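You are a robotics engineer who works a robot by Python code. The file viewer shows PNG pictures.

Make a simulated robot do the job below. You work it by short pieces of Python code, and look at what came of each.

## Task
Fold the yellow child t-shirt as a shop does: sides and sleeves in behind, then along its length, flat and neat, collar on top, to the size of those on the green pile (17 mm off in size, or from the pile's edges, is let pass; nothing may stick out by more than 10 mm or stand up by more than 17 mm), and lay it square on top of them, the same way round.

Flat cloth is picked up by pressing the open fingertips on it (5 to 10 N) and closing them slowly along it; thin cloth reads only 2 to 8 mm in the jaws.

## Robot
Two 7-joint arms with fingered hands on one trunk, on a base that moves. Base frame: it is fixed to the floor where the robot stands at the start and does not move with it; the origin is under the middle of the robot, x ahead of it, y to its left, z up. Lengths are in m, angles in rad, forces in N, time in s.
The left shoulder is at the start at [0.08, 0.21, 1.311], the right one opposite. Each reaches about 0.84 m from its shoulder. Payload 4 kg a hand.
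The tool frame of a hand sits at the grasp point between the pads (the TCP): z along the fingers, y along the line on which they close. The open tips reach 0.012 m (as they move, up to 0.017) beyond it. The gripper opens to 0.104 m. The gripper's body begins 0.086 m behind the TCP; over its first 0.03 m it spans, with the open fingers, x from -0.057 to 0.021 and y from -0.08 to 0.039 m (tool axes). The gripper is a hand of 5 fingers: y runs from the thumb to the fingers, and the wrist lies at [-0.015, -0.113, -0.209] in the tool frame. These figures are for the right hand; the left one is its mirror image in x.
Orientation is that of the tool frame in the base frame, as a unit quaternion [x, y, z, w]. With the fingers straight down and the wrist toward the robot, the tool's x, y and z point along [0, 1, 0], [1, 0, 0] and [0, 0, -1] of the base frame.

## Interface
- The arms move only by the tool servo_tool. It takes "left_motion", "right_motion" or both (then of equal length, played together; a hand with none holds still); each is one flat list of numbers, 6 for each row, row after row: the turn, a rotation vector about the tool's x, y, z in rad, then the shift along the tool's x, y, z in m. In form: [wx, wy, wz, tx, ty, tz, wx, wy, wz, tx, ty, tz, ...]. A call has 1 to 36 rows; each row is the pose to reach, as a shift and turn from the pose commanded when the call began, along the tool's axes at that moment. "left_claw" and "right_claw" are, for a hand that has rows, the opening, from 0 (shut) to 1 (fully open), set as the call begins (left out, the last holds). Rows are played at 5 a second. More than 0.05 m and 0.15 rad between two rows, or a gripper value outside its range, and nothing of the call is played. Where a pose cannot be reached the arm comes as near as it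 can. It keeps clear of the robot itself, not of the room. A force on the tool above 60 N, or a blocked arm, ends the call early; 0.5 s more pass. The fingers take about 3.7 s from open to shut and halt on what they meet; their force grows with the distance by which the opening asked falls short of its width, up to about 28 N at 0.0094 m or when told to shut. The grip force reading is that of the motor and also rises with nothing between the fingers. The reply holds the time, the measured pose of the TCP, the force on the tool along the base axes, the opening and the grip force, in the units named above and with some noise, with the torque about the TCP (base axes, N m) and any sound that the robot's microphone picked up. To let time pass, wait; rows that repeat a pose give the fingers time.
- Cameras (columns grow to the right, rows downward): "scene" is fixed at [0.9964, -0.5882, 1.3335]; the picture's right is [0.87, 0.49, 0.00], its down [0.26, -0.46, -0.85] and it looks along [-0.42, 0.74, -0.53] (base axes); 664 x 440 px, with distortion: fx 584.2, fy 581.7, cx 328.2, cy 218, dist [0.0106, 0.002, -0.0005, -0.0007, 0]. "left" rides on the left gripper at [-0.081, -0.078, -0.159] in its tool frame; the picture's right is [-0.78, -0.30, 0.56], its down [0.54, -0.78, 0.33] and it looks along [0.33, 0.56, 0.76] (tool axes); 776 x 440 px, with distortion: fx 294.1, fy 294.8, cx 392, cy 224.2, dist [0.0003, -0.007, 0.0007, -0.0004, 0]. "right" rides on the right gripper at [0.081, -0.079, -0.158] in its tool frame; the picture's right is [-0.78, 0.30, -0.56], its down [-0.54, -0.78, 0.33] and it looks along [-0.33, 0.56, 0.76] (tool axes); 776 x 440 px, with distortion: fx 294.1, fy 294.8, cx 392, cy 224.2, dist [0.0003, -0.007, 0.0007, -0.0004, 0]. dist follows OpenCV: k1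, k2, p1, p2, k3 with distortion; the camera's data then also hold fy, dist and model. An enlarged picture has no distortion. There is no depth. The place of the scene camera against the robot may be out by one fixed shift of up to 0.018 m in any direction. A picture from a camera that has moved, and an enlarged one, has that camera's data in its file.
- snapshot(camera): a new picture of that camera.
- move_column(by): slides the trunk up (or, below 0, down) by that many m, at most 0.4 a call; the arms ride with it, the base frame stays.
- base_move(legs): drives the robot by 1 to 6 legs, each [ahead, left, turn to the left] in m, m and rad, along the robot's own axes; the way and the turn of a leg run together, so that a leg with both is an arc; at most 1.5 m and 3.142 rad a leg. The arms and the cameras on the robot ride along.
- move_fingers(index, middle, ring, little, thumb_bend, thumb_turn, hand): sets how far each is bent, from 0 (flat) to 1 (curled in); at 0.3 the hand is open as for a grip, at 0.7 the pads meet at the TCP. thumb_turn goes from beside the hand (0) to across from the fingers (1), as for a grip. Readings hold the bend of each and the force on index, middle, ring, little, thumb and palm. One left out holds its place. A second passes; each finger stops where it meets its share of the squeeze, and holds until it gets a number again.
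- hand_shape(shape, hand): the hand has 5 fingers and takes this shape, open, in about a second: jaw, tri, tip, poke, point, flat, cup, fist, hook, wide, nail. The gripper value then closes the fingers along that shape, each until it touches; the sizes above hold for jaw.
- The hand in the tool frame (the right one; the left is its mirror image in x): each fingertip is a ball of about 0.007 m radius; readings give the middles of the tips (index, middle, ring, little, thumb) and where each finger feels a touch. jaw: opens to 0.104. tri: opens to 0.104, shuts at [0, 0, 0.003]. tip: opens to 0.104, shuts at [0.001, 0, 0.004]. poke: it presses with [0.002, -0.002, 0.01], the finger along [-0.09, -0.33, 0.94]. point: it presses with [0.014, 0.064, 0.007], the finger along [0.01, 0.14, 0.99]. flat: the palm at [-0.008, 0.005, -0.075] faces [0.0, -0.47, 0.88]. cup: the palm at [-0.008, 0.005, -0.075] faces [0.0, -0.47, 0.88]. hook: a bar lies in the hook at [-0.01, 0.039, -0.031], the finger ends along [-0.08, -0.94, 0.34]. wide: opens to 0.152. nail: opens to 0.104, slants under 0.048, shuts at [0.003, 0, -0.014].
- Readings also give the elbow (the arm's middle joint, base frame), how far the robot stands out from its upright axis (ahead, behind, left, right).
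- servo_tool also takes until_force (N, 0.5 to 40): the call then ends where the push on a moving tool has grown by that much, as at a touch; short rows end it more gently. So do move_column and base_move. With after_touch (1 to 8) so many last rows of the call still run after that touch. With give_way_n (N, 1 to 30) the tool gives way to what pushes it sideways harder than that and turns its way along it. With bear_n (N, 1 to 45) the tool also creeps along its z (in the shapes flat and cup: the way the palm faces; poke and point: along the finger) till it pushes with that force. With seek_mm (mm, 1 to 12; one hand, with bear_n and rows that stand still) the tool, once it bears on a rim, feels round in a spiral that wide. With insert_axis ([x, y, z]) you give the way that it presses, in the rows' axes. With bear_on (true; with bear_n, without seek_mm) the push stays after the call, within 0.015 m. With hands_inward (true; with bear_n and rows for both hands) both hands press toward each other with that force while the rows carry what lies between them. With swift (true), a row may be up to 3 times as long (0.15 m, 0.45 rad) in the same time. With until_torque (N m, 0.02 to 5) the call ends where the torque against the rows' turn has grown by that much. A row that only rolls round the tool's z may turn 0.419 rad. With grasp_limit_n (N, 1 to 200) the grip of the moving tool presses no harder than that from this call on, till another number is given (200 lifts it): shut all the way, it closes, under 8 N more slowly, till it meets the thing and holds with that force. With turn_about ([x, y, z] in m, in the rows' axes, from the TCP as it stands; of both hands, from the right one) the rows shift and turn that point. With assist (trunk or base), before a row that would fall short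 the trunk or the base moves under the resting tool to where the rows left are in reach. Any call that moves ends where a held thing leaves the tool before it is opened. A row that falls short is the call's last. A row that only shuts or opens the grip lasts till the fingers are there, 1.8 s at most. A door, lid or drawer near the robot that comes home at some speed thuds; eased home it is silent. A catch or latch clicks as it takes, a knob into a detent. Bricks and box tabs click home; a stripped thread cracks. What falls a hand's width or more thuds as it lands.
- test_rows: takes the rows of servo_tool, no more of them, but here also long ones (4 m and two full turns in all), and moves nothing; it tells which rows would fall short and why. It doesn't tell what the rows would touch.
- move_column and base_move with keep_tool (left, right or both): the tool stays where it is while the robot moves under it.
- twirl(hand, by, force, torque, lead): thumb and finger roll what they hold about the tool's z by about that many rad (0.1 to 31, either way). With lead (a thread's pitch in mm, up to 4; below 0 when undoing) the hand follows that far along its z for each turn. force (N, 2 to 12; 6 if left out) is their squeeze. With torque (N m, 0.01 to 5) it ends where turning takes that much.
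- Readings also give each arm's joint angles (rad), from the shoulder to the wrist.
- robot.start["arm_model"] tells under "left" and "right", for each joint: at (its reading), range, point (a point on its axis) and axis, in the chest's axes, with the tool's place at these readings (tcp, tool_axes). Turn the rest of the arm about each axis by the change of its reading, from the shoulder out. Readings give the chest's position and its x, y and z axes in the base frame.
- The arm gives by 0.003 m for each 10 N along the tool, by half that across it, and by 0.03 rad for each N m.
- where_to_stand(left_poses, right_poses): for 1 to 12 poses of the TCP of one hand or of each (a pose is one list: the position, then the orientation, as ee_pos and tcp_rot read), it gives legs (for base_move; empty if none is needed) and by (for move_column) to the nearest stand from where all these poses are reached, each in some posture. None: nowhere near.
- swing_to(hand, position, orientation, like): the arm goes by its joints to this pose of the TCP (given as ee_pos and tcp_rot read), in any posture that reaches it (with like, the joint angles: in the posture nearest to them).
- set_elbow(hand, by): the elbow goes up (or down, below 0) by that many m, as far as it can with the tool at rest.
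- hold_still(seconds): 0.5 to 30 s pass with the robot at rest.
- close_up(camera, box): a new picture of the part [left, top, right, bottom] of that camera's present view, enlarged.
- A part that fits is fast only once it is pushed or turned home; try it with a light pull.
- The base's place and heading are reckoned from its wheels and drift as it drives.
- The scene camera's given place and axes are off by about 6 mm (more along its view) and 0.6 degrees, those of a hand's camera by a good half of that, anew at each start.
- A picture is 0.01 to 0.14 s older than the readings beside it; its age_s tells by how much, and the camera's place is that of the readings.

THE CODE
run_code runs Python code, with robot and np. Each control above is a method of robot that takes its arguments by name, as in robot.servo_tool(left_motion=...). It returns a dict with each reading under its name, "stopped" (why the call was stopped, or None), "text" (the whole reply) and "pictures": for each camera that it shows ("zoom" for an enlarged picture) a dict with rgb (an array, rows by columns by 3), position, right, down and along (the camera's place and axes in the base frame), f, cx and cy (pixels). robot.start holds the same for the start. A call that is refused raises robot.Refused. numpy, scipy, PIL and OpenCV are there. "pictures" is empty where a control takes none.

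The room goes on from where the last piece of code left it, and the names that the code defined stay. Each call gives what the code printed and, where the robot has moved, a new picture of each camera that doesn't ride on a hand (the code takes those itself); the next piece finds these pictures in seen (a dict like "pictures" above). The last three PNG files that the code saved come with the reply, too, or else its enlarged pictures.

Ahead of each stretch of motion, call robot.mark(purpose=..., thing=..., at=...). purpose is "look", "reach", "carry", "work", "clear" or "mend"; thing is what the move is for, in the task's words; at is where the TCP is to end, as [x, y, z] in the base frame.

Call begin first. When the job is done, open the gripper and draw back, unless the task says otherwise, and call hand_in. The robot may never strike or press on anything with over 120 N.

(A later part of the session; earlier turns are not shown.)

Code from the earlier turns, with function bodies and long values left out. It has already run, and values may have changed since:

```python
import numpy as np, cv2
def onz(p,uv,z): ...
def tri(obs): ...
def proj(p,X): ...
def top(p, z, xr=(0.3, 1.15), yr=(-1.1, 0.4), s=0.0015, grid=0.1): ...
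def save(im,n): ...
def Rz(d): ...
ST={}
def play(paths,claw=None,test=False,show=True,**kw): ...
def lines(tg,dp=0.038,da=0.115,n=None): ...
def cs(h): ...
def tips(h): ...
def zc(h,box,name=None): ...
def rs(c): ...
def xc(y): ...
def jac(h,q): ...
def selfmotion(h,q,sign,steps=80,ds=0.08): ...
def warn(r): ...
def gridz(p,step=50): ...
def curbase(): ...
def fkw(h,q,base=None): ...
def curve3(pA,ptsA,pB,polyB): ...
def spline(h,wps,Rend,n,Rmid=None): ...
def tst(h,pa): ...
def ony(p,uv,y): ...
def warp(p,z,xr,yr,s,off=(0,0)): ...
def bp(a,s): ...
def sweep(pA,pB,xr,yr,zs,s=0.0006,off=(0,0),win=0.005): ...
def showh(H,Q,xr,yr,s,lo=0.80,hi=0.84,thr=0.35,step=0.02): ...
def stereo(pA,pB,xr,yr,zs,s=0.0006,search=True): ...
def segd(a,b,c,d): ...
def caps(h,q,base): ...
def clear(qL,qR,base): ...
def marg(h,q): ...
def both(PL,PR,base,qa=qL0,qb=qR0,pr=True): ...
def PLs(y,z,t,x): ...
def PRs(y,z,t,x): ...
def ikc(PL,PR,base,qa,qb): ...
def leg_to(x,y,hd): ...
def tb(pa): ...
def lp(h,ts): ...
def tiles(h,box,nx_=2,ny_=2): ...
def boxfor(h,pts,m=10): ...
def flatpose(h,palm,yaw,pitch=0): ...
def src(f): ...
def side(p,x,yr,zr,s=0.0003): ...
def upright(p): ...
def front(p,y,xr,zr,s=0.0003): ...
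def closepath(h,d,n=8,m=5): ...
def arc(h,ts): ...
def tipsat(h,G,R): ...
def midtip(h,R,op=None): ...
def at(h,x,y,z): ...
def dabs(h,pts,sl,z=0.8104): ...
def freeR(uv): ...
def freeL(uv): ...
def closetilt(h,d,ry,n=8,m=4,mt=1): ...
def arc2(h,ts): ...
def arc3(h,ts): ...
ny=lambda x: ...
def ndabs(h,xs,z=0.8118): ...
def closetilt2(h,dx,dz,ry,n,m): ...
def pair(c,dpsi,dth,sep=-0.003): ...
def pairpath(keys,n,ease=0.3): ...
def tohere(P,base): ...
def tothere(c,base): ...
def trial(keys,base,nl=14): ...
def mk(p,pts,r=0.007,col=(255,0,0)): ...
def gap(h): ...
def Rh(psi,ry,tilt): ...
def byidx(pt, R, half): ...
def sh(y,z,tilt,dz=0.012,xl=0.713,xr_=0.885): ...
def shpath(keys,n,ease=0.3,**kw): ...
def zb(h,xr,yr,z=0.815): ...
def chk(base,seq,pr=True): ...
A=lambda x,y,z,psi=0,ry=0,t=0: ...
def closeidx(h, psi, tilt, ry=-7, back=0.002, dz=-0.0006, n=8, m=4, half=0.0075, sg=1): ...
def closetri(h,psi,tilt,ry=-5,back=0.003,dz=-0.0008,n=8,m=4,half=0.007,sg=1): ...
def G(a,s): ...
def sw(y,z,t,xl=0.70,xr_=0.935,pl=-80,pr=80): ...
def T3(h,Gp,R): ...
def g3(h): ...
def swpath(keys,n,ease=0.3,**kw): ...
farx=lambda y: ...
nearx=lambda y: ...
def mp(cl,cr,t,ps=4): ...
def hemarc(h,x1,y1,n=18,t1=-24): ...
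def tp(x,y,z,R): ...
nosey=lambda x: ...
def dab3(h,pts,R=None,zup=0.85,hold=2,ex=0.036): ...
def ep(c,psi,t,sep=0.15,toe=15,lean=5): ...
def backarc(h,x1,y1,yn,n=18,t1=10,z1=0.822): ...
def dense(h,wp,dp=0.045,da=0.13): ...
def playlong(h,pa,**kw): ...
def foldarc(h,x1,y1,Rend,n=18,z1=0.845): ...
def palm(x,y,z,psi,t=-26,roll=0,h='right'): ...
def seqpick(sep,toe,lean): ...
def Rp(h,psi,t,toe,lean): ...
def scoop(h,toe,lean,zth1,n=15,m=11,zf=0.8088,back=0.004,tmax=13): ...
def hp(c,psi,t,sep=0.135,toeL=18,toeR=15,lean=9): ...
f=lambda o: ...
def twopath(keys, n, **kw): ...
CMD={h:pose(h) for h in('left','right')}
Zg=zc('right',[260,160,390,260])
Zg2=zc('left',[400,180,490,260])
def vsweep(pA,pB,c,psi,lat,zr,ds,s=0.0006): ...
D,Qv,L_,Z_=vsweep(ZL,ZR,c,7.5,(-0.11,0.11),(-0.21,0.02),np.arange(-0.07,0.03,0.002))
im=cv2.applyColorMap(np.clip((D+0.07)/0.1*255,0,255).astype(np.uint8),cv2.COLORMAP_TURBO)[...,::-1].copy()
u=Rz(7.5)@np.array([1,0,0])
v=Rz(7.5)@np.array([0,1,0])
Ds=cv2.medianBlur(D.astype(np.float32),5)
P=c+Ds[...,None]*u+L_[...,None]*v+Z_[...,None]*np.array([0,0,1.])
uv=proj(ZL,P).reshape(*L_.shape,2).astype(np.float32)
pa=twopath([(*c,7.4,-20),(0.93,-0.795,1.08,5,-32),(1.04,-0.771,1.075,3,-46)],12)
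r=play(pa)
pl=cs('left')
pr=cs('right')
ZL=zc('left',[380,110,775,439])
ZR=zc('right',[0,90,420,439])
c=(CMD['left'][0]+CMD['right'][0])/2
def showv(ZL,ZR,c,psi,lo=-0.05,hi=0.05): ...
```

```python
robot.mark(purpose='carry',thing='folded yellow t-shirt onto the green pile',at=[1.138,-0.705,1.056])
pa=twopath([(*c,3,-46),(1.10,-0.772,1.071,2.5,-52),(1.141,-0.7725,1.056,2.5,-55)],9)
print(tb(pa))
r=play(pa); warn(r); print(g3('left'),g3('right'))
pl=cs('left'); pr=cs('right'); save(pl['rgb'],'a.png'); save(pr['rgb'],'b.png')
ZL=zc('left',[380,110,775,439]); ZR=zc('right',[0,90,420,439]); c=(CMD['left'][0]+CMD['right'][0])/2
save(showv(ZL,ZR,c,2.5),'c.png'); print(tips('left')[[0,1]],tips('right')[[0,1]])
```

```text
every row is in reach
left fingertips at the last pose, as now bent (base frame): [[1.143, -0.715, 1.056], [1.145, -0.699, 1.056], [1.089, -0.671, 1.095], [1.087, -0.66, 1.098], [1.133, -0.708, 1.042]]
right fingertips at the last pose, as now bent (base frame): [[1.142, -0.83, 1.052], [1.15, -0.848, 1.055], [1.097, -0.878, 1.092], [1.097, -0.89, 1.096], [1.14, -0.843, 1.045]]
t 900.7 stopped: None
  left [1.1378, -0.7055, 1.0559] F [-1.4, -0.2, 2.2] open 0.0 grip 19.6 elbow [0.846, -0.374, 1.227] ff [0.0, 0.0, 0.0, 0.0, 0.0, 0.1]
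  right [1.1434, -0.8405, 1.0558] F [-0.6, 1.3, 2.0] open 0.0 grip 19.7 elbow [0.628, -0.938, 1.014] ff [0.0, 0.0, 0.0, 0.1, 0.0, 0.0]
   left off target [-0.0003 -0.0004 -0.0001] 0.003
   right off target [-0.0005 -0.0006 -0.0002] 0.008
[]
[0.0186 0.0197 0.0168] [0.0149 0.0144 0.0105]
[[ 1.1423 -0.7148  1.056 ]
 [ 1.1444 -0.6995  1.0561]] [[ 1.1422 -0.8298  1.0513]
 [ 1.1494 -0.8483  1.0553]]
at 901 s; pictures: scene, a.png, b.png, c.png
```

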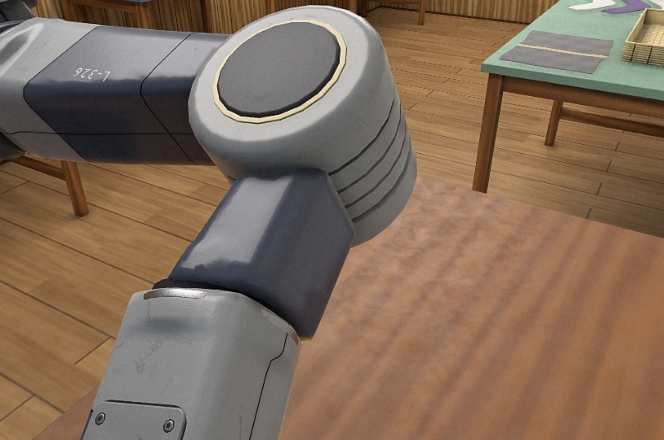

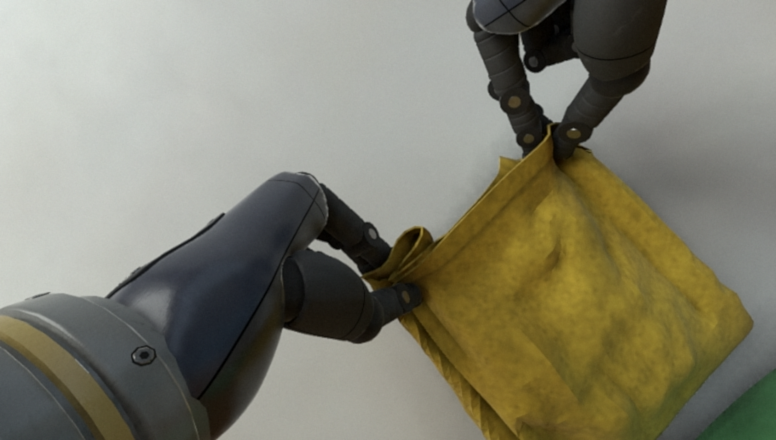

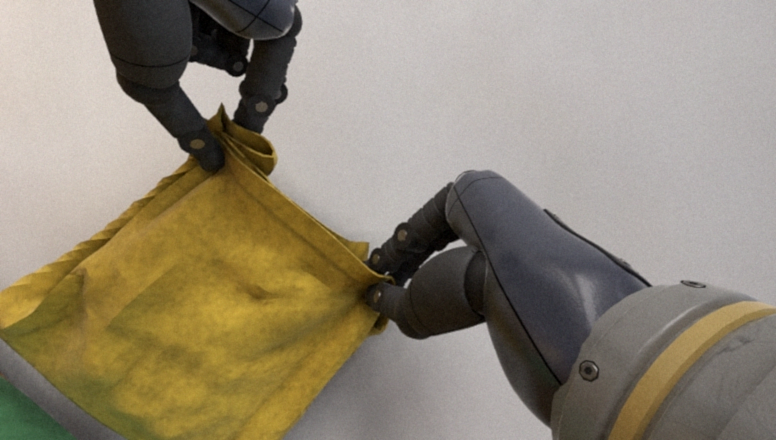

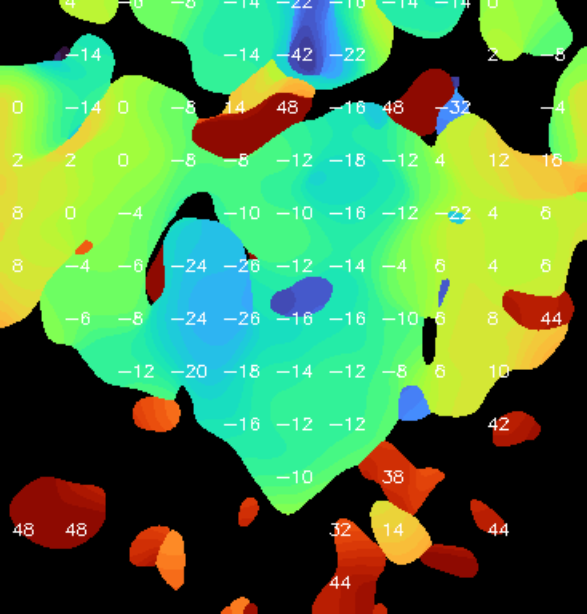

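```python
for z in(0.865,0.87,0.875): print(z,onz(pl,(751,324),z),onz(pl,(665,438),z),onz(pr,(0,337),z),onz(pr,(122,438),z))
for z in(0.843,0.848): print('pile',z,onz(pl,(701,439),z),onz(pl,(775,371),z),onz(pr,(0,378),z),onz(pr,(74,439),z))
print(pl['position'],pr['position'])
```

```text
0.865 [ 1.1632 -0.8592  0.865 ] [ 1.1438 -0.7633  0.865 ] [ 1.1449 -0.6802  0.865 ] [ 1.1508 -0.7809  0.865 ]
0.87 [ 1.1578 -0.8564  0.87  ] [ 1.1389 -0.7628  0.87  ] [ 1.1401 -0.6837  0.87  ] [ 1.1459 -0.7818  0.87  ]
0.875 [ 1.1524 -0.8535  0.875 ] [ 1.134  -0.7624  0.875 ] [ 1.1353 -0.6871  0.875 ] [ 1.141  -0.7828  0.875 ]
pile 0.843 [ 1.1504 -0.78    0.843 ] [ 1.1518 -0.8439  0.843 ] [ 1.1475 -0.6962  0.843 ] [ 1.1515 -0.7576  0.843 ]
pile 0.848 [ 1.1458 -0.7793  0.848 ] [ 1.1472 -0.8417  0.848 ] [ 1.1431 -0.699   0.848 ] [ 1.147 -0.759  0.848]
[ 0.9464 -0.7453  1.0659] [ 0.9477 -0.8215  1.0718]
at 901 s; pictures: none, as the robot has not moved
```

```python
robot.mark(purpose='carry',thing='folded yellow t-shirt onto the green pile',at=[0.963,-0.71,0.88])
c=(CMD['left'][0]+CMD['right'][0])/2
N=np.array([1.143,0.86])
k=lambda a,r,y,psi,t:(N[0]-r*np.sin(np.radians(a)),y,N[1]+r*np.cos(np.radians(a)),psi,t)
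keys=[(*c,2.5,-55),(1.137,-0.7725,1.038,2,-55),k(10,0.171,-0.773,2.3,-55),k(28,0.171,-0.774,3,-54),k(48,0.172,-0.775,4,-52)]
print(np.round(keys,3))
pa=twopath(keys,12); print(tb(pa))
r=play(pa); warn(r); print(g3('left'),g3('right'))
pl=cs('left'); pr=cs('right'); save(pl['rgb'],'a.png'); save(pr['rgb'],'b.png')
```

```text
[[  1.141  -0.773   1.056   2.5   -55.   ]
 [  1.137  -0.772   1.038   2.    -55.   ]
 [  1.113  -0.773   1.028   2.3   -55.   ]
 [  1.063  -0.774   1.011   3.    -54.   ]
 [  1.015  -0.775   0.975   4.    -52.   ]]
every row is in reach
left fingertips at the last pose, as now bent (base frame): [[1.016, -0.717, 0.975], [1.018, -0.701, 0.975], [0.963, -0.675, 1.016], [0.961, -0.663, 1.02], [1.005, -0.71, 0.962]]
right fingertips at the last pose, as now bent (base frame): [[1.018, -0.831, 0.971], [1.026, -0.849, 0.974], [0.976, -0.88, 1.013], [0.976, -0.892, 1.018], [1.016, -0.844, 0.965]]
t 904.2 stopped: None
  left [1.0112, -0.7076, 0.9748] F [0.1, 0.2, 2.5] open 0.0 grip 19.9 elbow [0.843, -0.392, 1.176] ff [0.1, 0.0, 0.0, 0.1, 0.0, 0.0]
  right [1.0197, -0.8418, 0.9756] F [0.7, 1.6, 1.7] open 0.0 grip 20.1 elbow [0.509, -0.906, 0.943] ff [0.1, 0.0, 0.0, 0.0, 0.0, 0.0]
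   left off target [ 0.0007  0.0001 -0.0003] 0.01
   right off target [-0.0002  0.0005  0.0005] 0.008
[]
[0.0186 0.0197 0.0168] [0.0149 0.0144 0.0105]
at 905 s; pictures: scene, a.png, b.png
```

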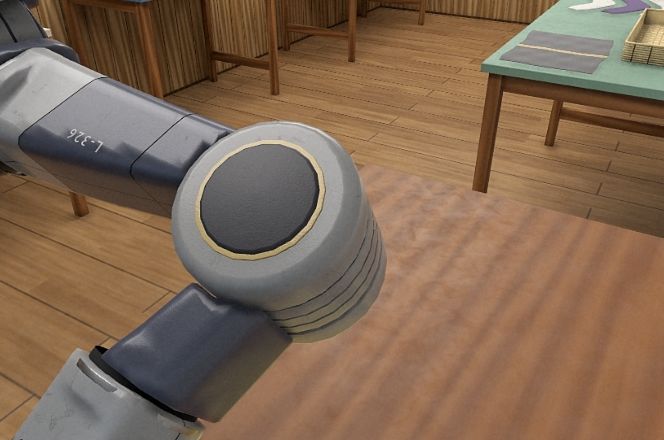

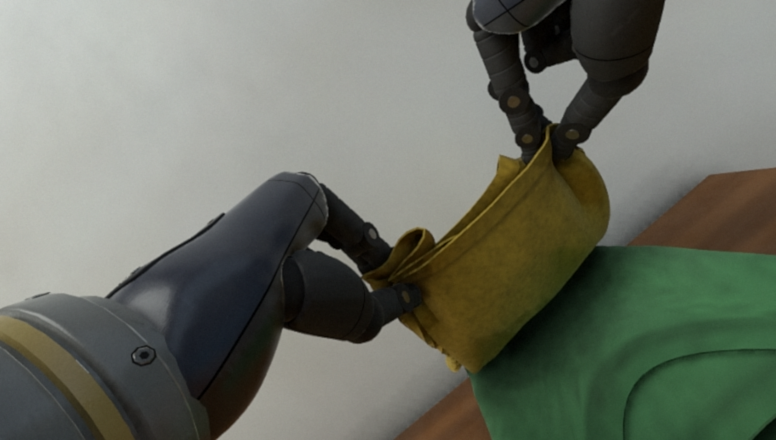

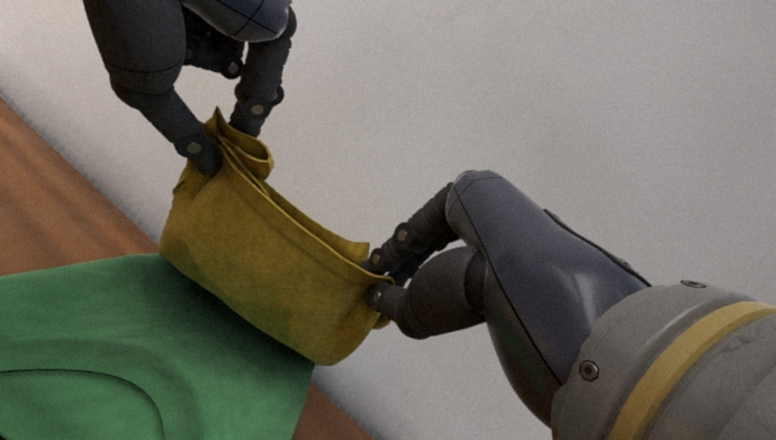

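```python
ZL=zc('left',[380,110,775,439]); ZR=zc('right',[0,90,420,439]); save(ZL['rgb'],'a.png'); save(ZR['rgb'],'b.png')
print([onz(pl,uv,0.849).round(3) for uv in((598,246),(700,250),(775,254),(467,372),(490,438),(622,438),(660,367),(775,349))])
print([onz(pr,uv,0.849).round(3) for uv in((160,254),(80,263),(0,275),(314,364),(292,438),(163,438),(100,381),(0,370))])
c=(CMD['left'][0]+CMD['right'][0])/2
D,Qv,L_,Z_=vsweep(ZL,ZR,c,4,(-0.11,0.11),(-0.14,0.02),np.arange(-0.02,0.16,0.002))
for i in range(0,D.shape[0],16): print(round(Z_[i,0]+c[2],3),[ (round(float(D[i,j]+c[0]),3) if Qv[i,j]>0.4 else None) for j in(70,120,183,240,300)])
```

```text
[array([ 1.119, -0.856,  0.849]), array([ 1.026, -0.868,  0.849]), array([ 0.987, -0.872,  0.849]), array([ 1.1  , -0.681,  0.849]), array([ 1.017, -0.683,  0.849]), array([ 0.963, -0.749,  0.849]), array([ 0.979, -0.788,  0.849]), array([ 0.951, -0.821,  0.849])]
[array([ 1.09 , -0.681,  0.849]), array([ 1.02 , -0.682,  0.849]), array([ 0.976, -0.684,  0.849]), array([ 1.124, -0.853,  0.849]), array([ 1.03 , -0.866,  0.849]), array([ 0.973, -0.807,  0.849]), array([ 0.972, -0.764,  0.849]), array([ 0.946, -0.739,  0.849])]
0.995 [1.017, 1.007, 1.003, 1.025, None]
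0.986 [None, 1.003, 1.045, 1.023, None]
0.976 [None, None, 1.095, 1.021, None]
0.966 [None, None, 1.047, None, None]
0.957 [None, 1.025, 1.051, None, None]
0.947 [1.023, 1.029, 1.055, 1.133, None]
0.938 [1.025, None, 1.065, 1.143, 1.027]
0.928 [1.029, 1.017, 1.085, 1.157, 1.031]
0.918 [None, None, None, 1.173, 1.037]
0.909 [1.045, None, None, 1.015, None]
0.899 [1.049, 1.039, 1.037, 1.025, None]
0.89 [None, 1.043, 0.995, 1.027, None]
0.88 [None, 1.047, 1.063, 1.029, None]
0.87 [1.075, 1.053, 1.075, 1.043, None]
0.861 [1.083, 1.059, 1.089, 1.059, None]
0.851 [1.089, 1.069, 1.101, 0.999, 1.095]
0.842 [1.099, 1.085, 1.121, 1.001, 1.065]
at 905 s; pictures: a.png, b.png
```

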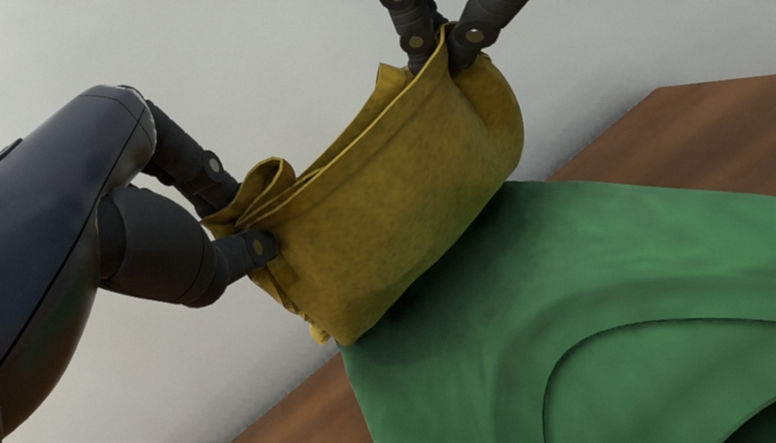

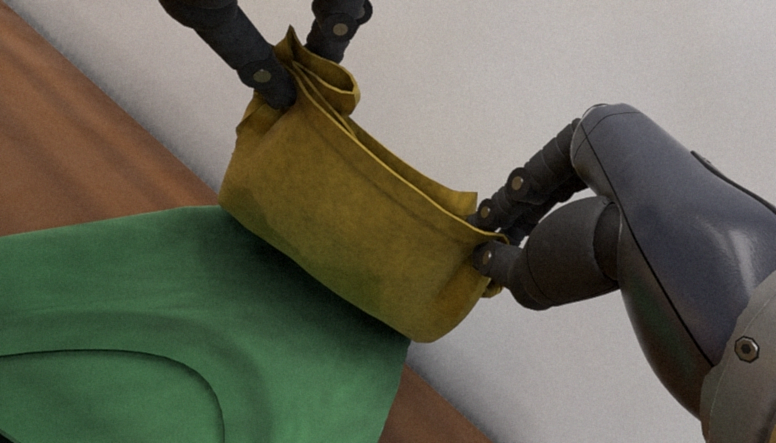

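```python
print(onz(ZL,(320,340),0.86),onz(ZL,(320,340),0.87))
keys=[(*c,4,-52),(0.990,-0.7765,0.935,5,-50),(0.970,-0.778,0.90,5.7,-48),(0.963,-0.779,0.884,6,-46)]
pa=twopath(keys,7); print(tb(pa))
r=play(pa); warn(r); print(g3('left'),g3('right'))
pl=cs('left'); pr=cs('right')
ZL=zc('left',[300,100,700,439]); ZR=zc('right',[80,90,480,439]); save(ZL['rgb'],'a.png'); save(ZR['rgb'],'b.png')
```

```text
[ 1.0997 -0.6744  0.86  ] [ 1.0788 -0.6801  0.87  ]
every row is in reach
left fingertips at the last pose, as now bent (base frame): [[0.96, -0.721, 0.884], [0.962, -0.705, 0.884], [0.911, -0.681, 0.93], [0.909, -0.669, 0.935], [0.948, -0.715, 0.872]]
right fingertips at the last pose, as now bent (base frame): [[0.968, -0.836, 0.88], [0.977, -0.854, 0.881], [0.932, -0.886, 0.927], [0.934, -0.898, 0.931], [0.966, -0.849, 0.873]]
t 906.6 stopped: None
  left [0.9548, -0.7115, 0.885] F [0.2, -0.7, 3.6] open 0.0 grip 20.0 elbow [0.826, -0.422, 1.118] ff [0.0, 0.1, 0.0, 0.0, 0.1, 0.1]
  right [0.9698, -0.8463, 0.8837] F [0.9, 1.3, 4.5] open 0.0 grip 20.1 elbow [0.472, -0.861, 0.922] ff [0.0, 0.0, 0.0, 0.0, 0.0, 0.0]
   left off target [-0.0011  0.0004  0.001 ] 0.004
   right off target [-0.0003 -0.0002 -0.0003] 0.003
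[]
[0.0174 0.0197 0.0162] [0.0149 0.0144 0.0105]
at 907 s; pictures: scene, a.png, b.png
```

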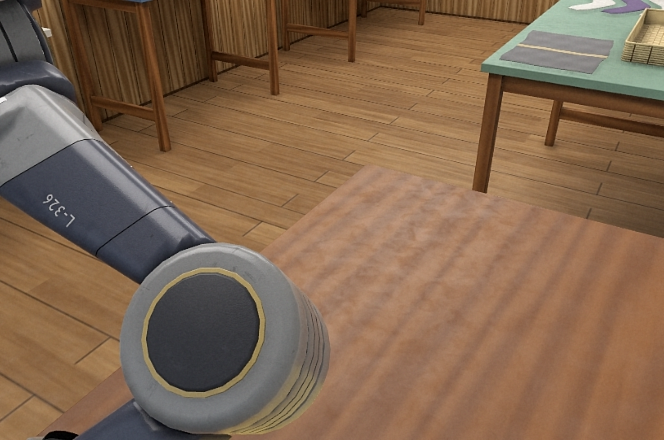

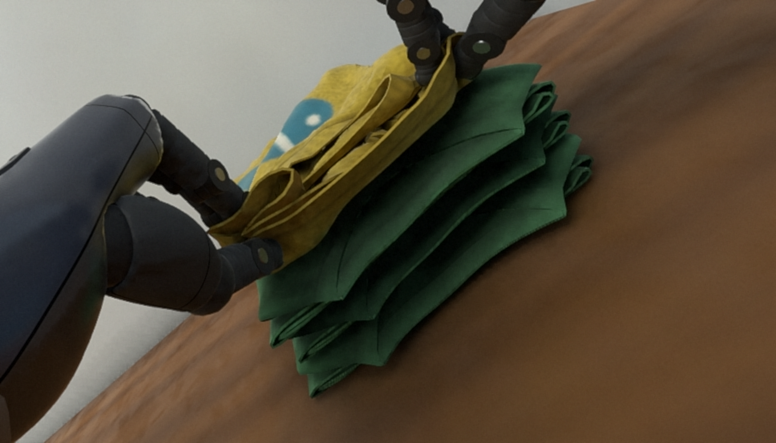

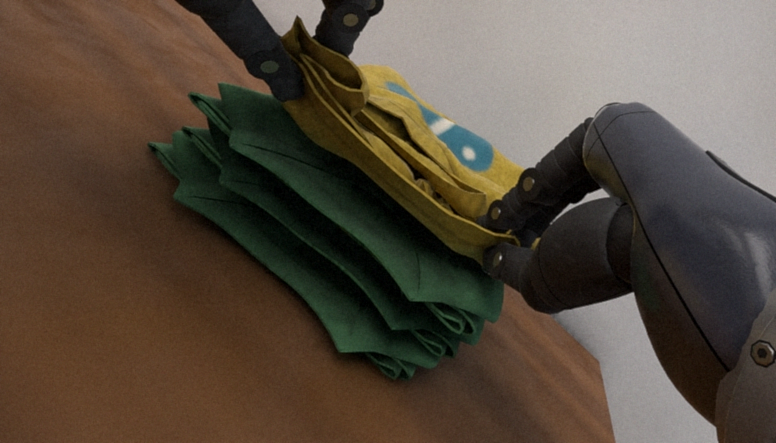

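```python
for n,a,b in(('g tipR',(524,132),(410,298)),('g tipL',(343,298),(229,143)),('g shR',(542,65),(500,320)),('g shL',(259,320),(219,84)),('y tipR',(392,75),(485,195)),('y hemL',(209,230),(298,17)),('y hemR',(458,34),(516,236)),('print dot',(313,120),(469,154)),('g3 tipR',(566,215),(338,351)),('g3 tipL',(383,365),(174,196))): print(n,tri([(ZL,a),(ZR,b)]))
Za=zc('left',[370,110,590,300]); Zb=zc('right',[180,90,420,310]); save(Za['rgb'],'a.png'); save(Zb['rgb'],'b.png')
```

```text
g tipR (array([ 0.9269, -0.832 ,  0.8444]), [0.0012, 0.0012])
g tipL (array([ 0.9173, -0.7334,  0.8446]), [0.0013, 0.0013])
g shR (array([ 0.9613, -0.8725,  0.8479]), [0.0027, 0.0027])
g shL (array([ 0.9464, -0.6888,  0.8468]), [0.0006, 0.0006])
y tipR (array([ 0.9762, -0.8231,  0.889 ]), [0.0014, 0.0014])
y hemL (array([ 0.9398, -0.7054,  0.8994]), [0.0011, 0.0011])
y hemR (array([ 0.9525, -0.8491,  0.888 ]), [0.0025, 0.0025])
print dot (array([ 1.0701, -0.7843,  0.8869]), [0.0007, 0.0007])
g3 tipR (array([ 0.9276, -0.8238,  0.8041]), [0.0008, 0.0008])
g3 tipL (array([ 0.9227, -0.7245,  0.8062]), [0.0012, 0.0012])
at 907 s; pictures: a.png, b.png
```

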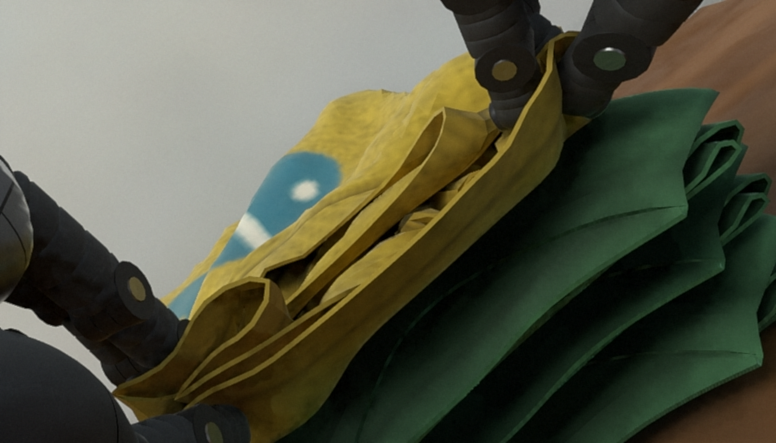

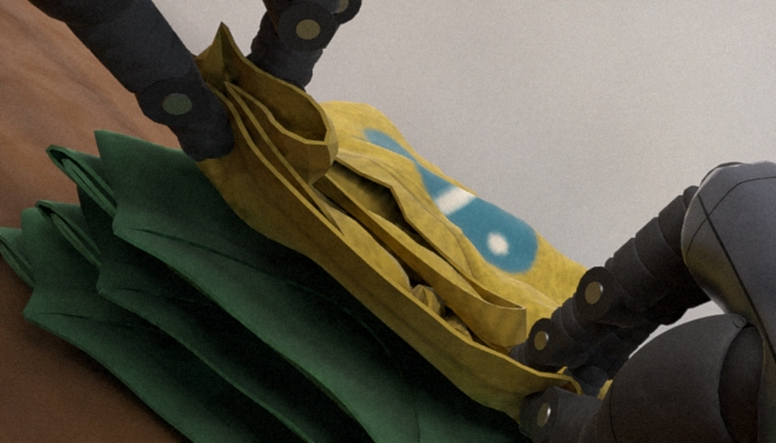

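```python
robot.mark(purpose='clear',thing='folded yellow t-shirt',at=[0.88,-0.70,0.95])
pa={}
for h in('left','right'):
    p,R=CMD[h]; y=R[:,1]; b=Rz(6)@np.array([-1,0,0]); up=np.array([0,0,1.])
    q=p-y*0.008+up*0.001
    s=[(p-y*0.002,R),(p-y*0.005,R),(q,R),(q,R),(q,R),(q+b*0.010+up*0.003,R),(q+b*0.026+up*0.008,R),(q+b*0.046+up*0.016,R),(q+b*0.066+up*0.034,R)]
    pa[h]=s
print(tb(pa))
r=play(pa,claw={'left':0.27,'right':0.24}); warn(r)
pl=cs('left'); pr=cs('right')
ZL=zc('left',[350,80,750,420]); ZR=zc('right',[60,80,460,420]); save(ZL['rgb'],'a.png'); save(ZR['rgb'],'b.png')
```

```text
every row is in reach
left fingertips at the last pose, as now bent (base frame): [[0.889, -0.726, 0.913], [0.891, -0.71, 0.913], [0.84, -0.686, 0.96], [0.838, -0.674, 0.964], [0.877, -0.72, 0.901]]
right fingertips at the last pose, as now bent (base frame): [[0.897, -0.846, 0.909], [0.906, -0.863, 0.911], [0.862, -0.896, 0.956], [0.863, -0.908, 0.96], [0.895, -0.859, 0.903]]
t 908.9 stopped: None
  left [0.8846, -0.7168, 0.9142] F [-0.9, 1.4, 2.0] open 0.0289 grip 0.0 elbow [0.82, -0.442, 1.116] ff [0.0, 0.0, 0.0, 0.0, 0.1, 0.0]
  right [0.8997, -0.8564, 0.9125] F [1.6, 0.5, 2.1] open 0.0257 grip 0.0 elbow [0.45, -0.785, 0.909] ff [0.0, 0.0, 0.0, 0.1, 0.0, 0.0]
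   left off target [ 0.0007 -0.0003 -0.0001] 0.0
   right off target [ 0.0004 -0.0006 -0.0004] 0.003
[]
at 909 s; pictures: scene, a.png, b.png
```

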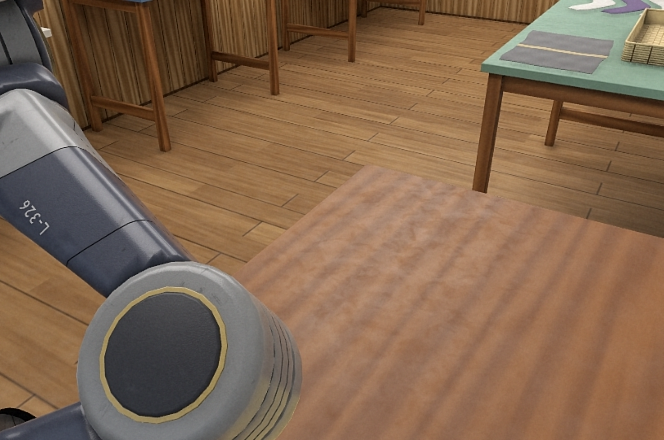

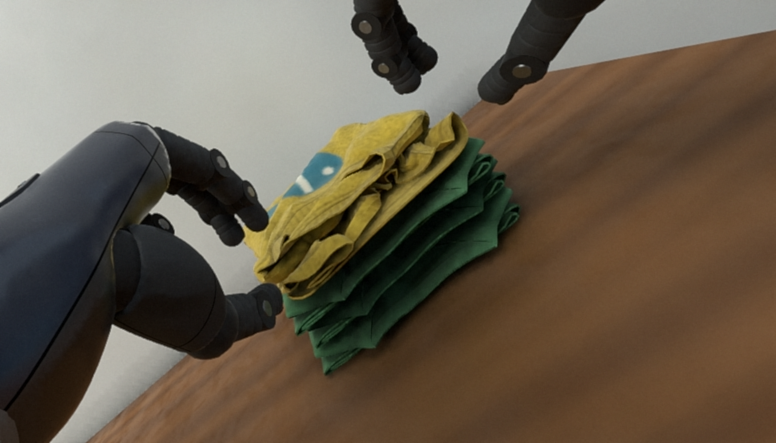

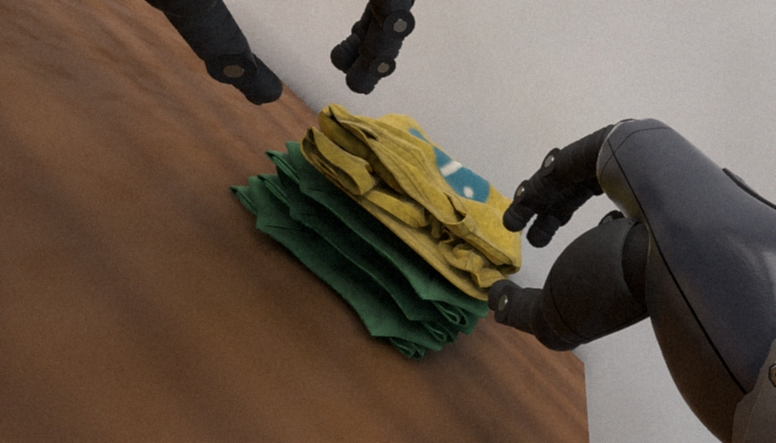

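```python
Za=zc('left',[465,150,625,330]); Zb=zc('right',[225,145,400,330]); save(np.vstack([Za['rgb'],Zb['rgb']]),'a.png')
robot.mark(purpose='reach',thing='shoulders of the yellow t-shirt',at=[0.95,-0.68,0.97])
PL,PR=ep((0.955,-0.775,0.975),4,-8,0.20,12,5)
pa=lines({'left':PL,'right':PR}); print(tb(pa))
r=play(pa); warn(r)
ZL=zb('left',(0.9,1.17),(-0.89,-0.66),0.87); ZR=zb('right',(0.9,1.17),(-0.89,-0.66),0.87); save(ZL['rgb'],'b.png'); save(ZR['rgb'],'c.png')
```

```text
every row is in reach
left fingertips at the last pose, as now bent (base frame): [[0.968, -0.687, 0.974], [0.97, -0.67, 0.974], [0.937, -0.645, 1.028], [0.937, -0.633, 1.033], [0.928, -0.673, 0.969]]
right fingertips at the last pose, as now bent (base frame): [[0.979, -0.86, 0.975], [0.984, -0.877, 0.974], [0.955, -0.905, 1.028], [0.957, -0.917, 1.033], [0.944, -0.879, 0.969]]
t 911.4 stopped: None
  left [0.9486, -0.6749, 0.9745] F [-1.7, -0.2, 1.3] open 0.0293 grip 0.1 elbow [0.842, -0.327, 1.171] ff [0.1, 0.0, 0.1, 0.1, 0.1, 0.0]
  right [0.962, -0.8744, 0.9753] F [0.1, 0.3, 0.8] open 0.0257 grip 0.1 elbow [0.566, -0.988, 1.023] ff [0.1, 0.1, 0.0, 0.0, 0.0, 0.1]
   left off target [ 0.0006  0.0003 -0.0005] 0.006
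   right off target [0.     0.0004 0.0003] 0.006
[]
at 911 s; pictures: scene, a.png, b.png, c.png
```

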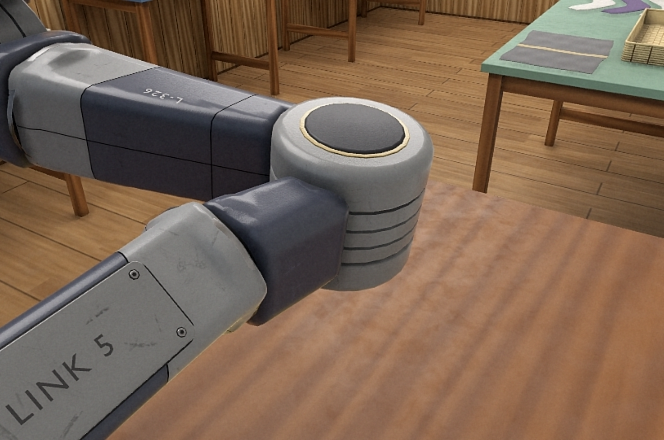

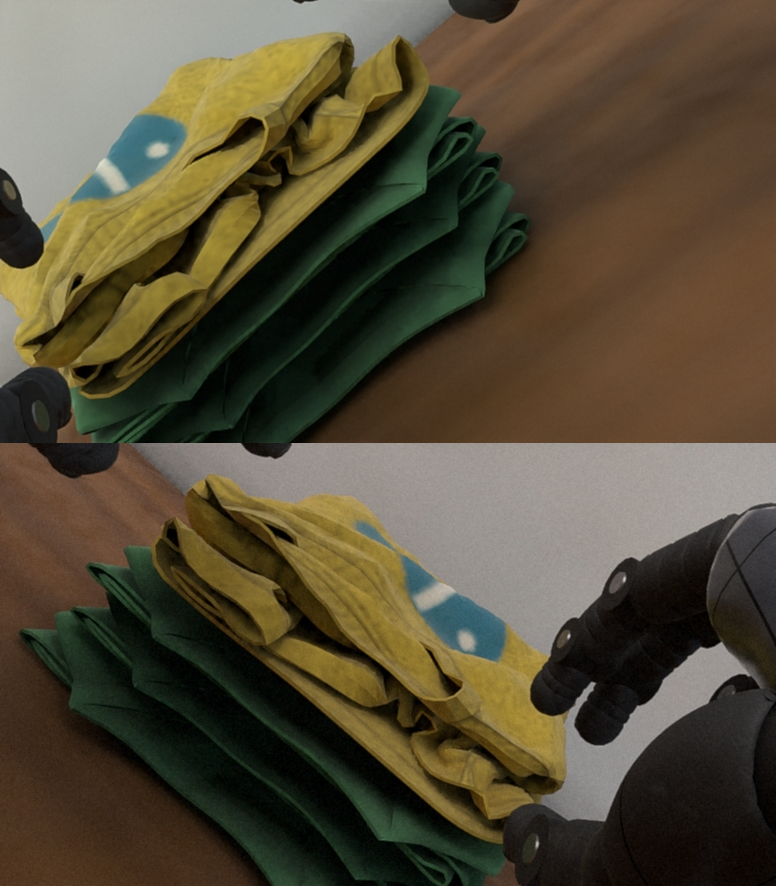

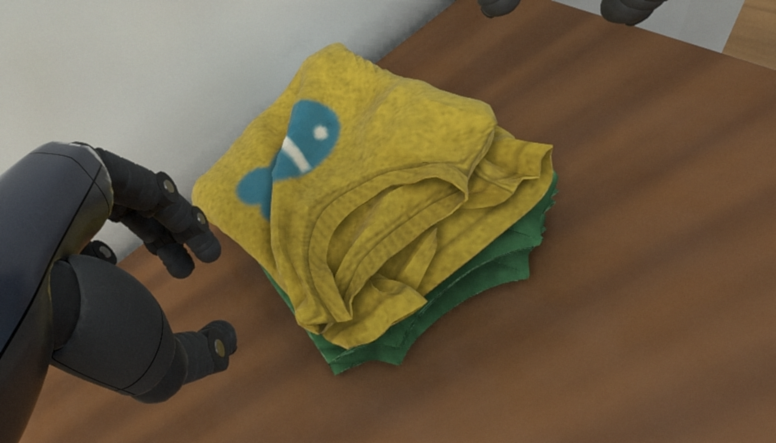

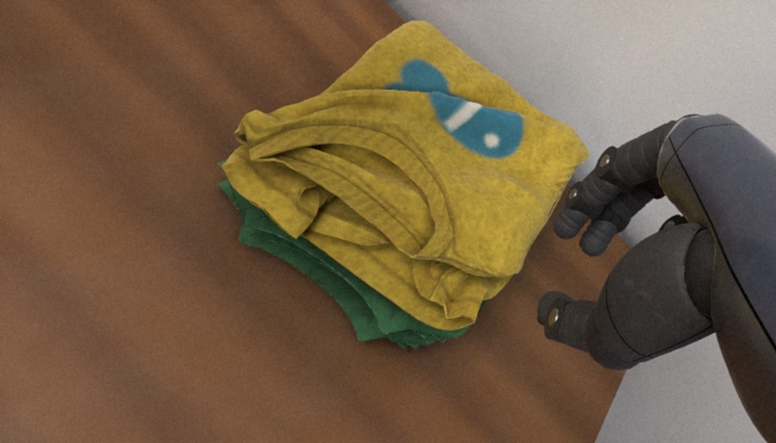

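```python
xr,yr=(0.89,1.19),(-0.90,-0.65)
H,Q,C=stereo(ZL,ZR,xr,yr,np.arange(0.83,0.91,0.001),s=0.0004)
def showh2(H,Q,xr,yr,s,base=0.848,lo=0.84,hi=0.90,thr=0.3,step=0.02):
    im=cv2.applyColorMap(np.clip((H-lo)/(hi-lo)*255,0,255).astype(np.uint8),cv2.COLORMAP_TURBO)[...,::-1].copy(); im[Q<thr]=0
    for x in np.arange(np.ceil(xr[0]/step)*step,xr[1],step):
        for y in np.arange(np.ceil(yr[0]/step)*step,yr[1],step):
            i,j=int((xr[1]-x)/s),int((yr[1]-y)/s)
            if i<H.shape[0] and j<H.shape[1] and Q[i,j]>=thr: cv2.putText(im,f'{(H[i,j]-base)*1000:.0f}',(j-7,i+4),0,0.38,(255,255,255),1)
        cv2.putText(im,f'{x:.2f}',(0,int((xr[1]-x)/s)+4),0,0.33,(255,255,0),1)
    for y in np.arange(np.ceil(yr[0]/step/2)*step*2,yr[1],step*2): cv2.putText(im,f'{y:.2f}',(int((yr[1]-y)/s)-14,10),0,0.33,(255,255,0),1)
    return im
save(showh2(H,Q,xr,yr,0.0004),'a.png')
save(np.hstack([top(ZL,0.873,xr,yr,0.0004,0.02),top(ZR,0.873,xr,yr,0.0004,0.02)]),'b.png')
for n,a,b in(('noseL',(194,190),(412,21)),('noseR',(337,44),(588,155)),('tipL',(348,321),(253,159)),('tipR',(467,203),(420,260)),('shR',(496,125),(515,275)),('shL',(308,330),(238,135)),('hemR',(552,146),(474,322)),('hemL',(345,348),(222,165))): print(n,tri([(ZL,a),(ZR,b)]))
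```

```text
offset -0.003 [0.098 0.148 0.207 0.185 0.11  0.073 0.061 0.056 0.053 0.051 0.049] dv 0.40702678933823194
noseL (array([ 1.0924, -0.6765,  0.896 ]), [0.0008, 0.0008])
noseR (array([ 1.1481, -0.8514,  0.8773]), [0.001, 0.001])
tipL (array([ 0.9356, -0.7171,  0.882 ]), [0.0016, 0.0016])
tipR (array([ 0.9644, -0.817 ,  0.8637]), [0.0031, 0.0031])
shR (array([ 1.0047, -0.8714,  0.8571]), [0.0063, 0.0063])
shL (array([ 0.9486, -0.692 ,  0.8671]), [0.001, 0.001])
hemR (array([ 0.9585, -0.8693,  0.8685]), [0.0008, 0.0008])
hemL (array([ 0.9285, -0.7053,  0.8674]), [0.0009, 0.0009])
at 911 s; pictures: a.png, b.png
```

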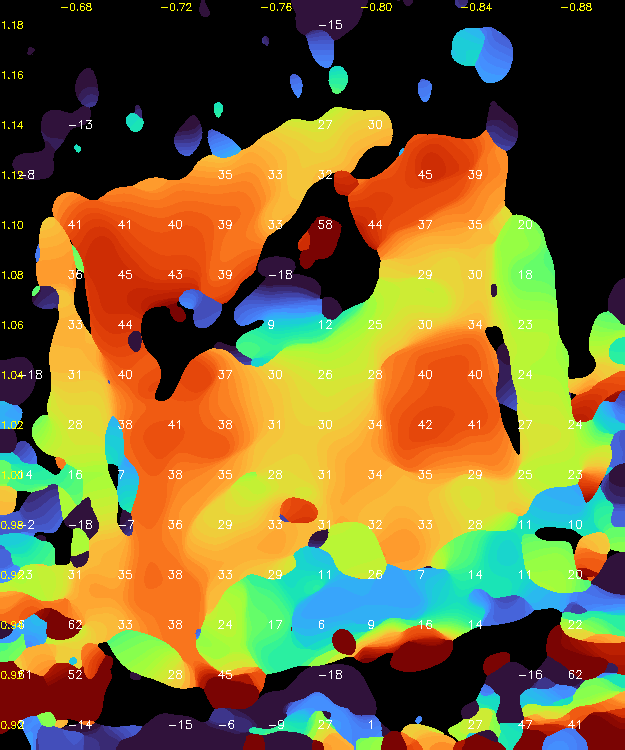

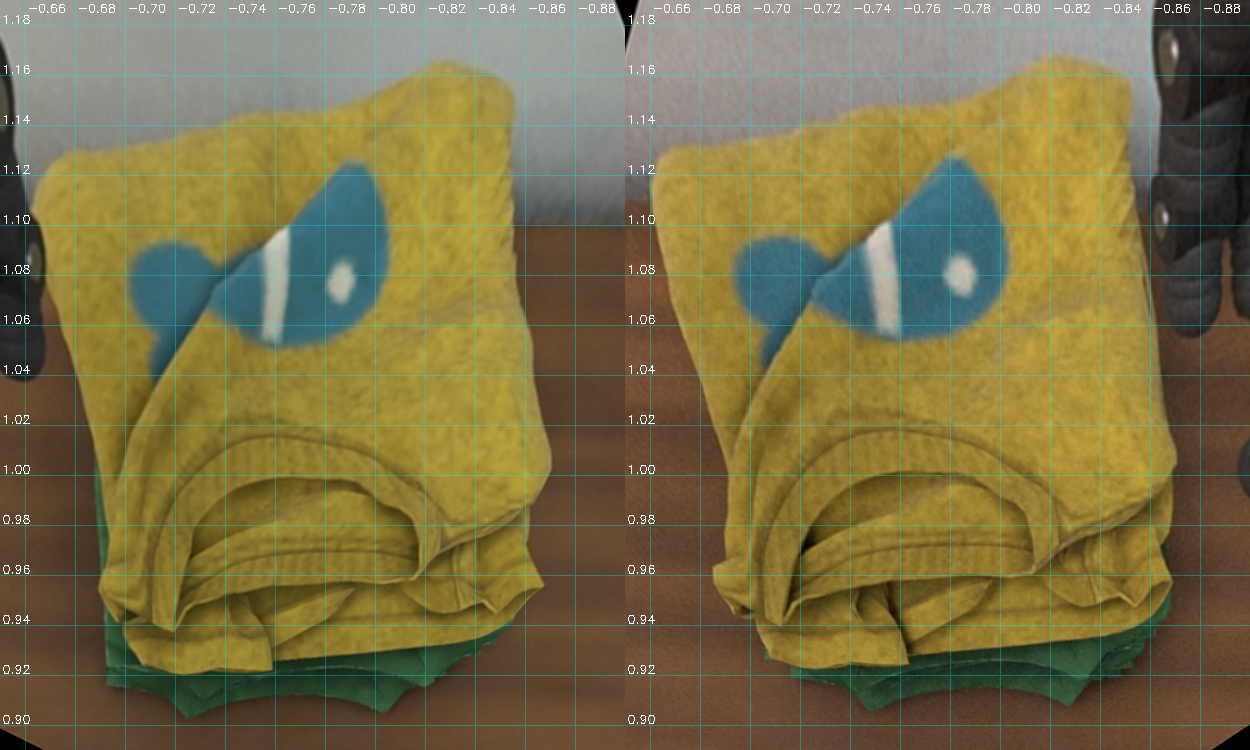

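```python
robot.mark(purpose='mend',thing='shoulders of the yellow t-shirt',at=[0.958,-0.706,0.88])
RsL,RsR=Rp('left',4,-38,13,6),Rp('right',4,-38,17,6)
GL=np.array([0.957,-0.705,0.881]); GR=np.array([0.992,-0.840,0.875])
pa=lines({'left':(GL-RsL[:,2]*0.045,RsL),'right':(GR-RsR[:,2]*0.045,RsR)}); print(tb(pa))
qa=np.array(ST['left_joint angles']); qb=np.array(ST['right_joint angles']); print(f(chk(curbase(),[((GL,RsL),(GR,RsR))])))
r=play(pa,claw={'left':0.26,'right':0.26}); warn(r)
m=np.vstack([T3('left',GL,RsL),T3('right',GR,RsR)]); print(m)
Za=zb('left',(0.91,1.02),(-0.88,-0.68),0.87); Zb=zb('right',(0.91,1.02),(-0.88,-0.68),0.87)
save(mk(Za,m),'a.png'); save(mk(Zb,m),'b.png')
```

```text
every row is in reach
left fingertips at the last pose, as now bent (base frame): [[0.946, -0.715, 0.926], [0.948, -0.697, 0.928], [0.893, -0.674, 0.957], [0.89, -0.661, 0.962], [0.913, -0.699, 0.901]]
right fingertips at the last pose, as now bent (base frame): [[0.978, -0.831, 0.918], [0.985, -0.848, 0.92], [0.935, -0.88, 0.952], [0.935, -0.892, 0.958], [0.952, -0.853, 0.896]]
[(0.0, 1.01, 0.012)]
t 912.8 stopped: None
  left [0.9285, -0.7025, 0.9163] F [-0.5, 1.6, 2.2] open 0.0285 grip 0.0 elbow [0.832, -0.405, 1.128] ff [0.0, 0.0, 0.1, 0.1, 0.1, 0.1]
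  right [0.9652, -0.8464, 0.9097] F [0.8, -1.2, 2.7] open 0.0269 grip 0.1 elbow [0.474, -0.885, 0.93] ff [0.1, 0.0, 0.1, 0.0, 0.1, 0.0]
   left off target [-0.0007 -0.0003  0.    ] 0.005
   right off target [ 0.0004  0.0002 -0.0006] 0.006
[]
[[ 0.9739 -0.717   0.8908]
 [ 0.9768 -0.6995  0.8914]
 [ 0.942  -0.7018  0.8648]
 [ 1.006  -0.8241  0.8837]
 [ 1.0127 -0.8403  0.8862]
 [ 0.9783 -0.8469  0.8592]]
at 913 s; pictures: scene, a.png, b.png
```

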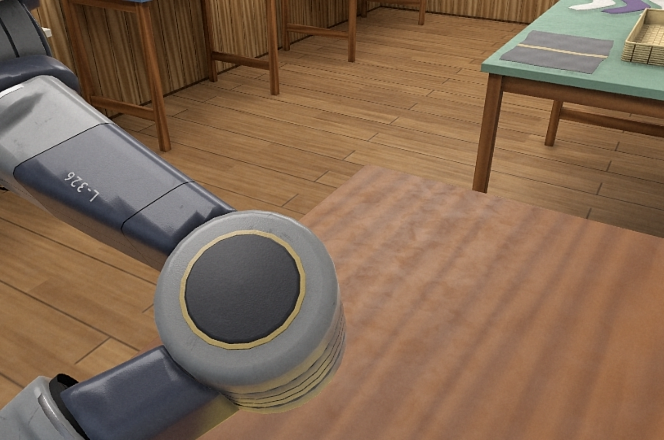

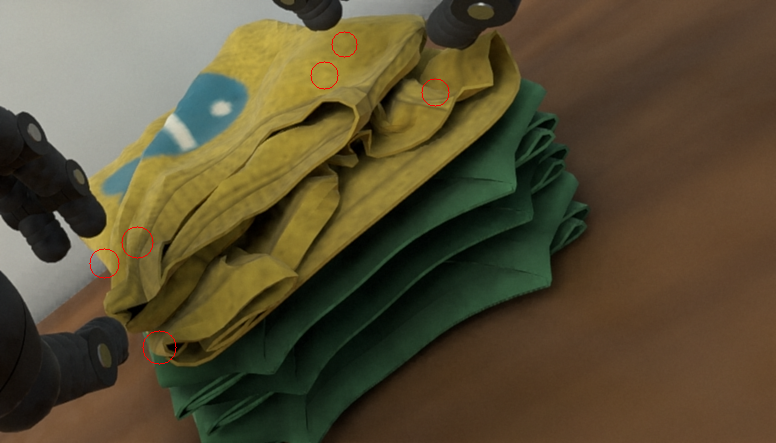

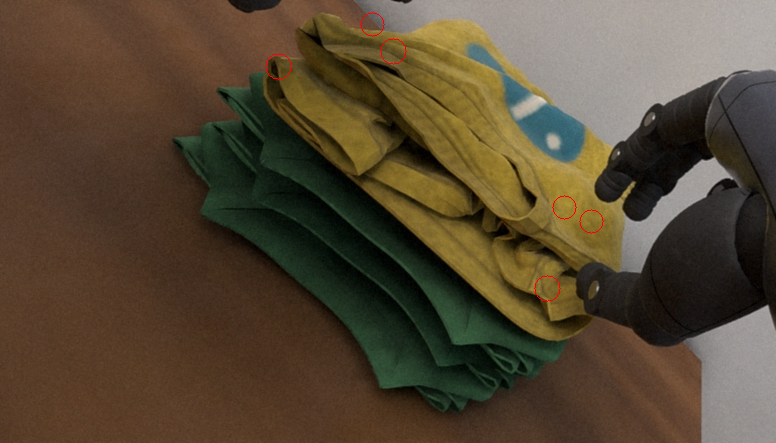

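```python
Zc=zb('left',(0.92,0.98),(-0.75,-0.68),0.873); Zd=zb('right',(0.92,0.98),(-0.75,-0.68),0.873)
Ze=zb('left',(0.94,1.02),(-0.88,-0.80),0.87); Zf=zb('right',(0.94,1.02),(-0.88,-0.80),0.87)
save(np.vstack([Zc['rgb'],Zd['rgb']]),'a.png'); save(np.vstack([Ze['rgb'],Zf['rgb']]),'b.png')
for n,a,b in(('tipL',(148,302),(321,46)),('shL low',(130,331),(300,50)),('shL top',(105,306),(318,15)),('hemL top',(160,343),(275,57)),('loop',(297,277),(358,175)),('tipR',(359,130),(522,221)),('shR',(423,17),(618,255)),('inner hemR',(492,86),(552,319))): print(n,tri([(Za,a),(Zb,b)]))
```

```text
tipL (array([ 0.9408, -0.7115,  0.8847]), [0.0009, 0.0009])
shL low (array([ 0.9594, -0.6919,  0.8671]), [0.001, 0.001])
shL top (array([ 0.9525, -0.6943,  0.8877]), [0.0002, 0.0002])
hemL top (array([ 0.9312, -0.7066,  0.8737]), [0.0006, 0.0006])
loop (array([ 0.9334, -0.7588,  0.8612]), [0.0011, 0.0011])
tipR (array([ 0.9773, -0.8146,  0.8712]), [0.0036, 0.0036])
shR (array([ 0.9782, -0.8579,  0.8928]), [0.0047, 0.0047])
inner hemR (array([ 0.9613, -0.8568,  0.8586]), [0.0017, 0.0017])
at 913 s; pictures: a.png, b.png
```

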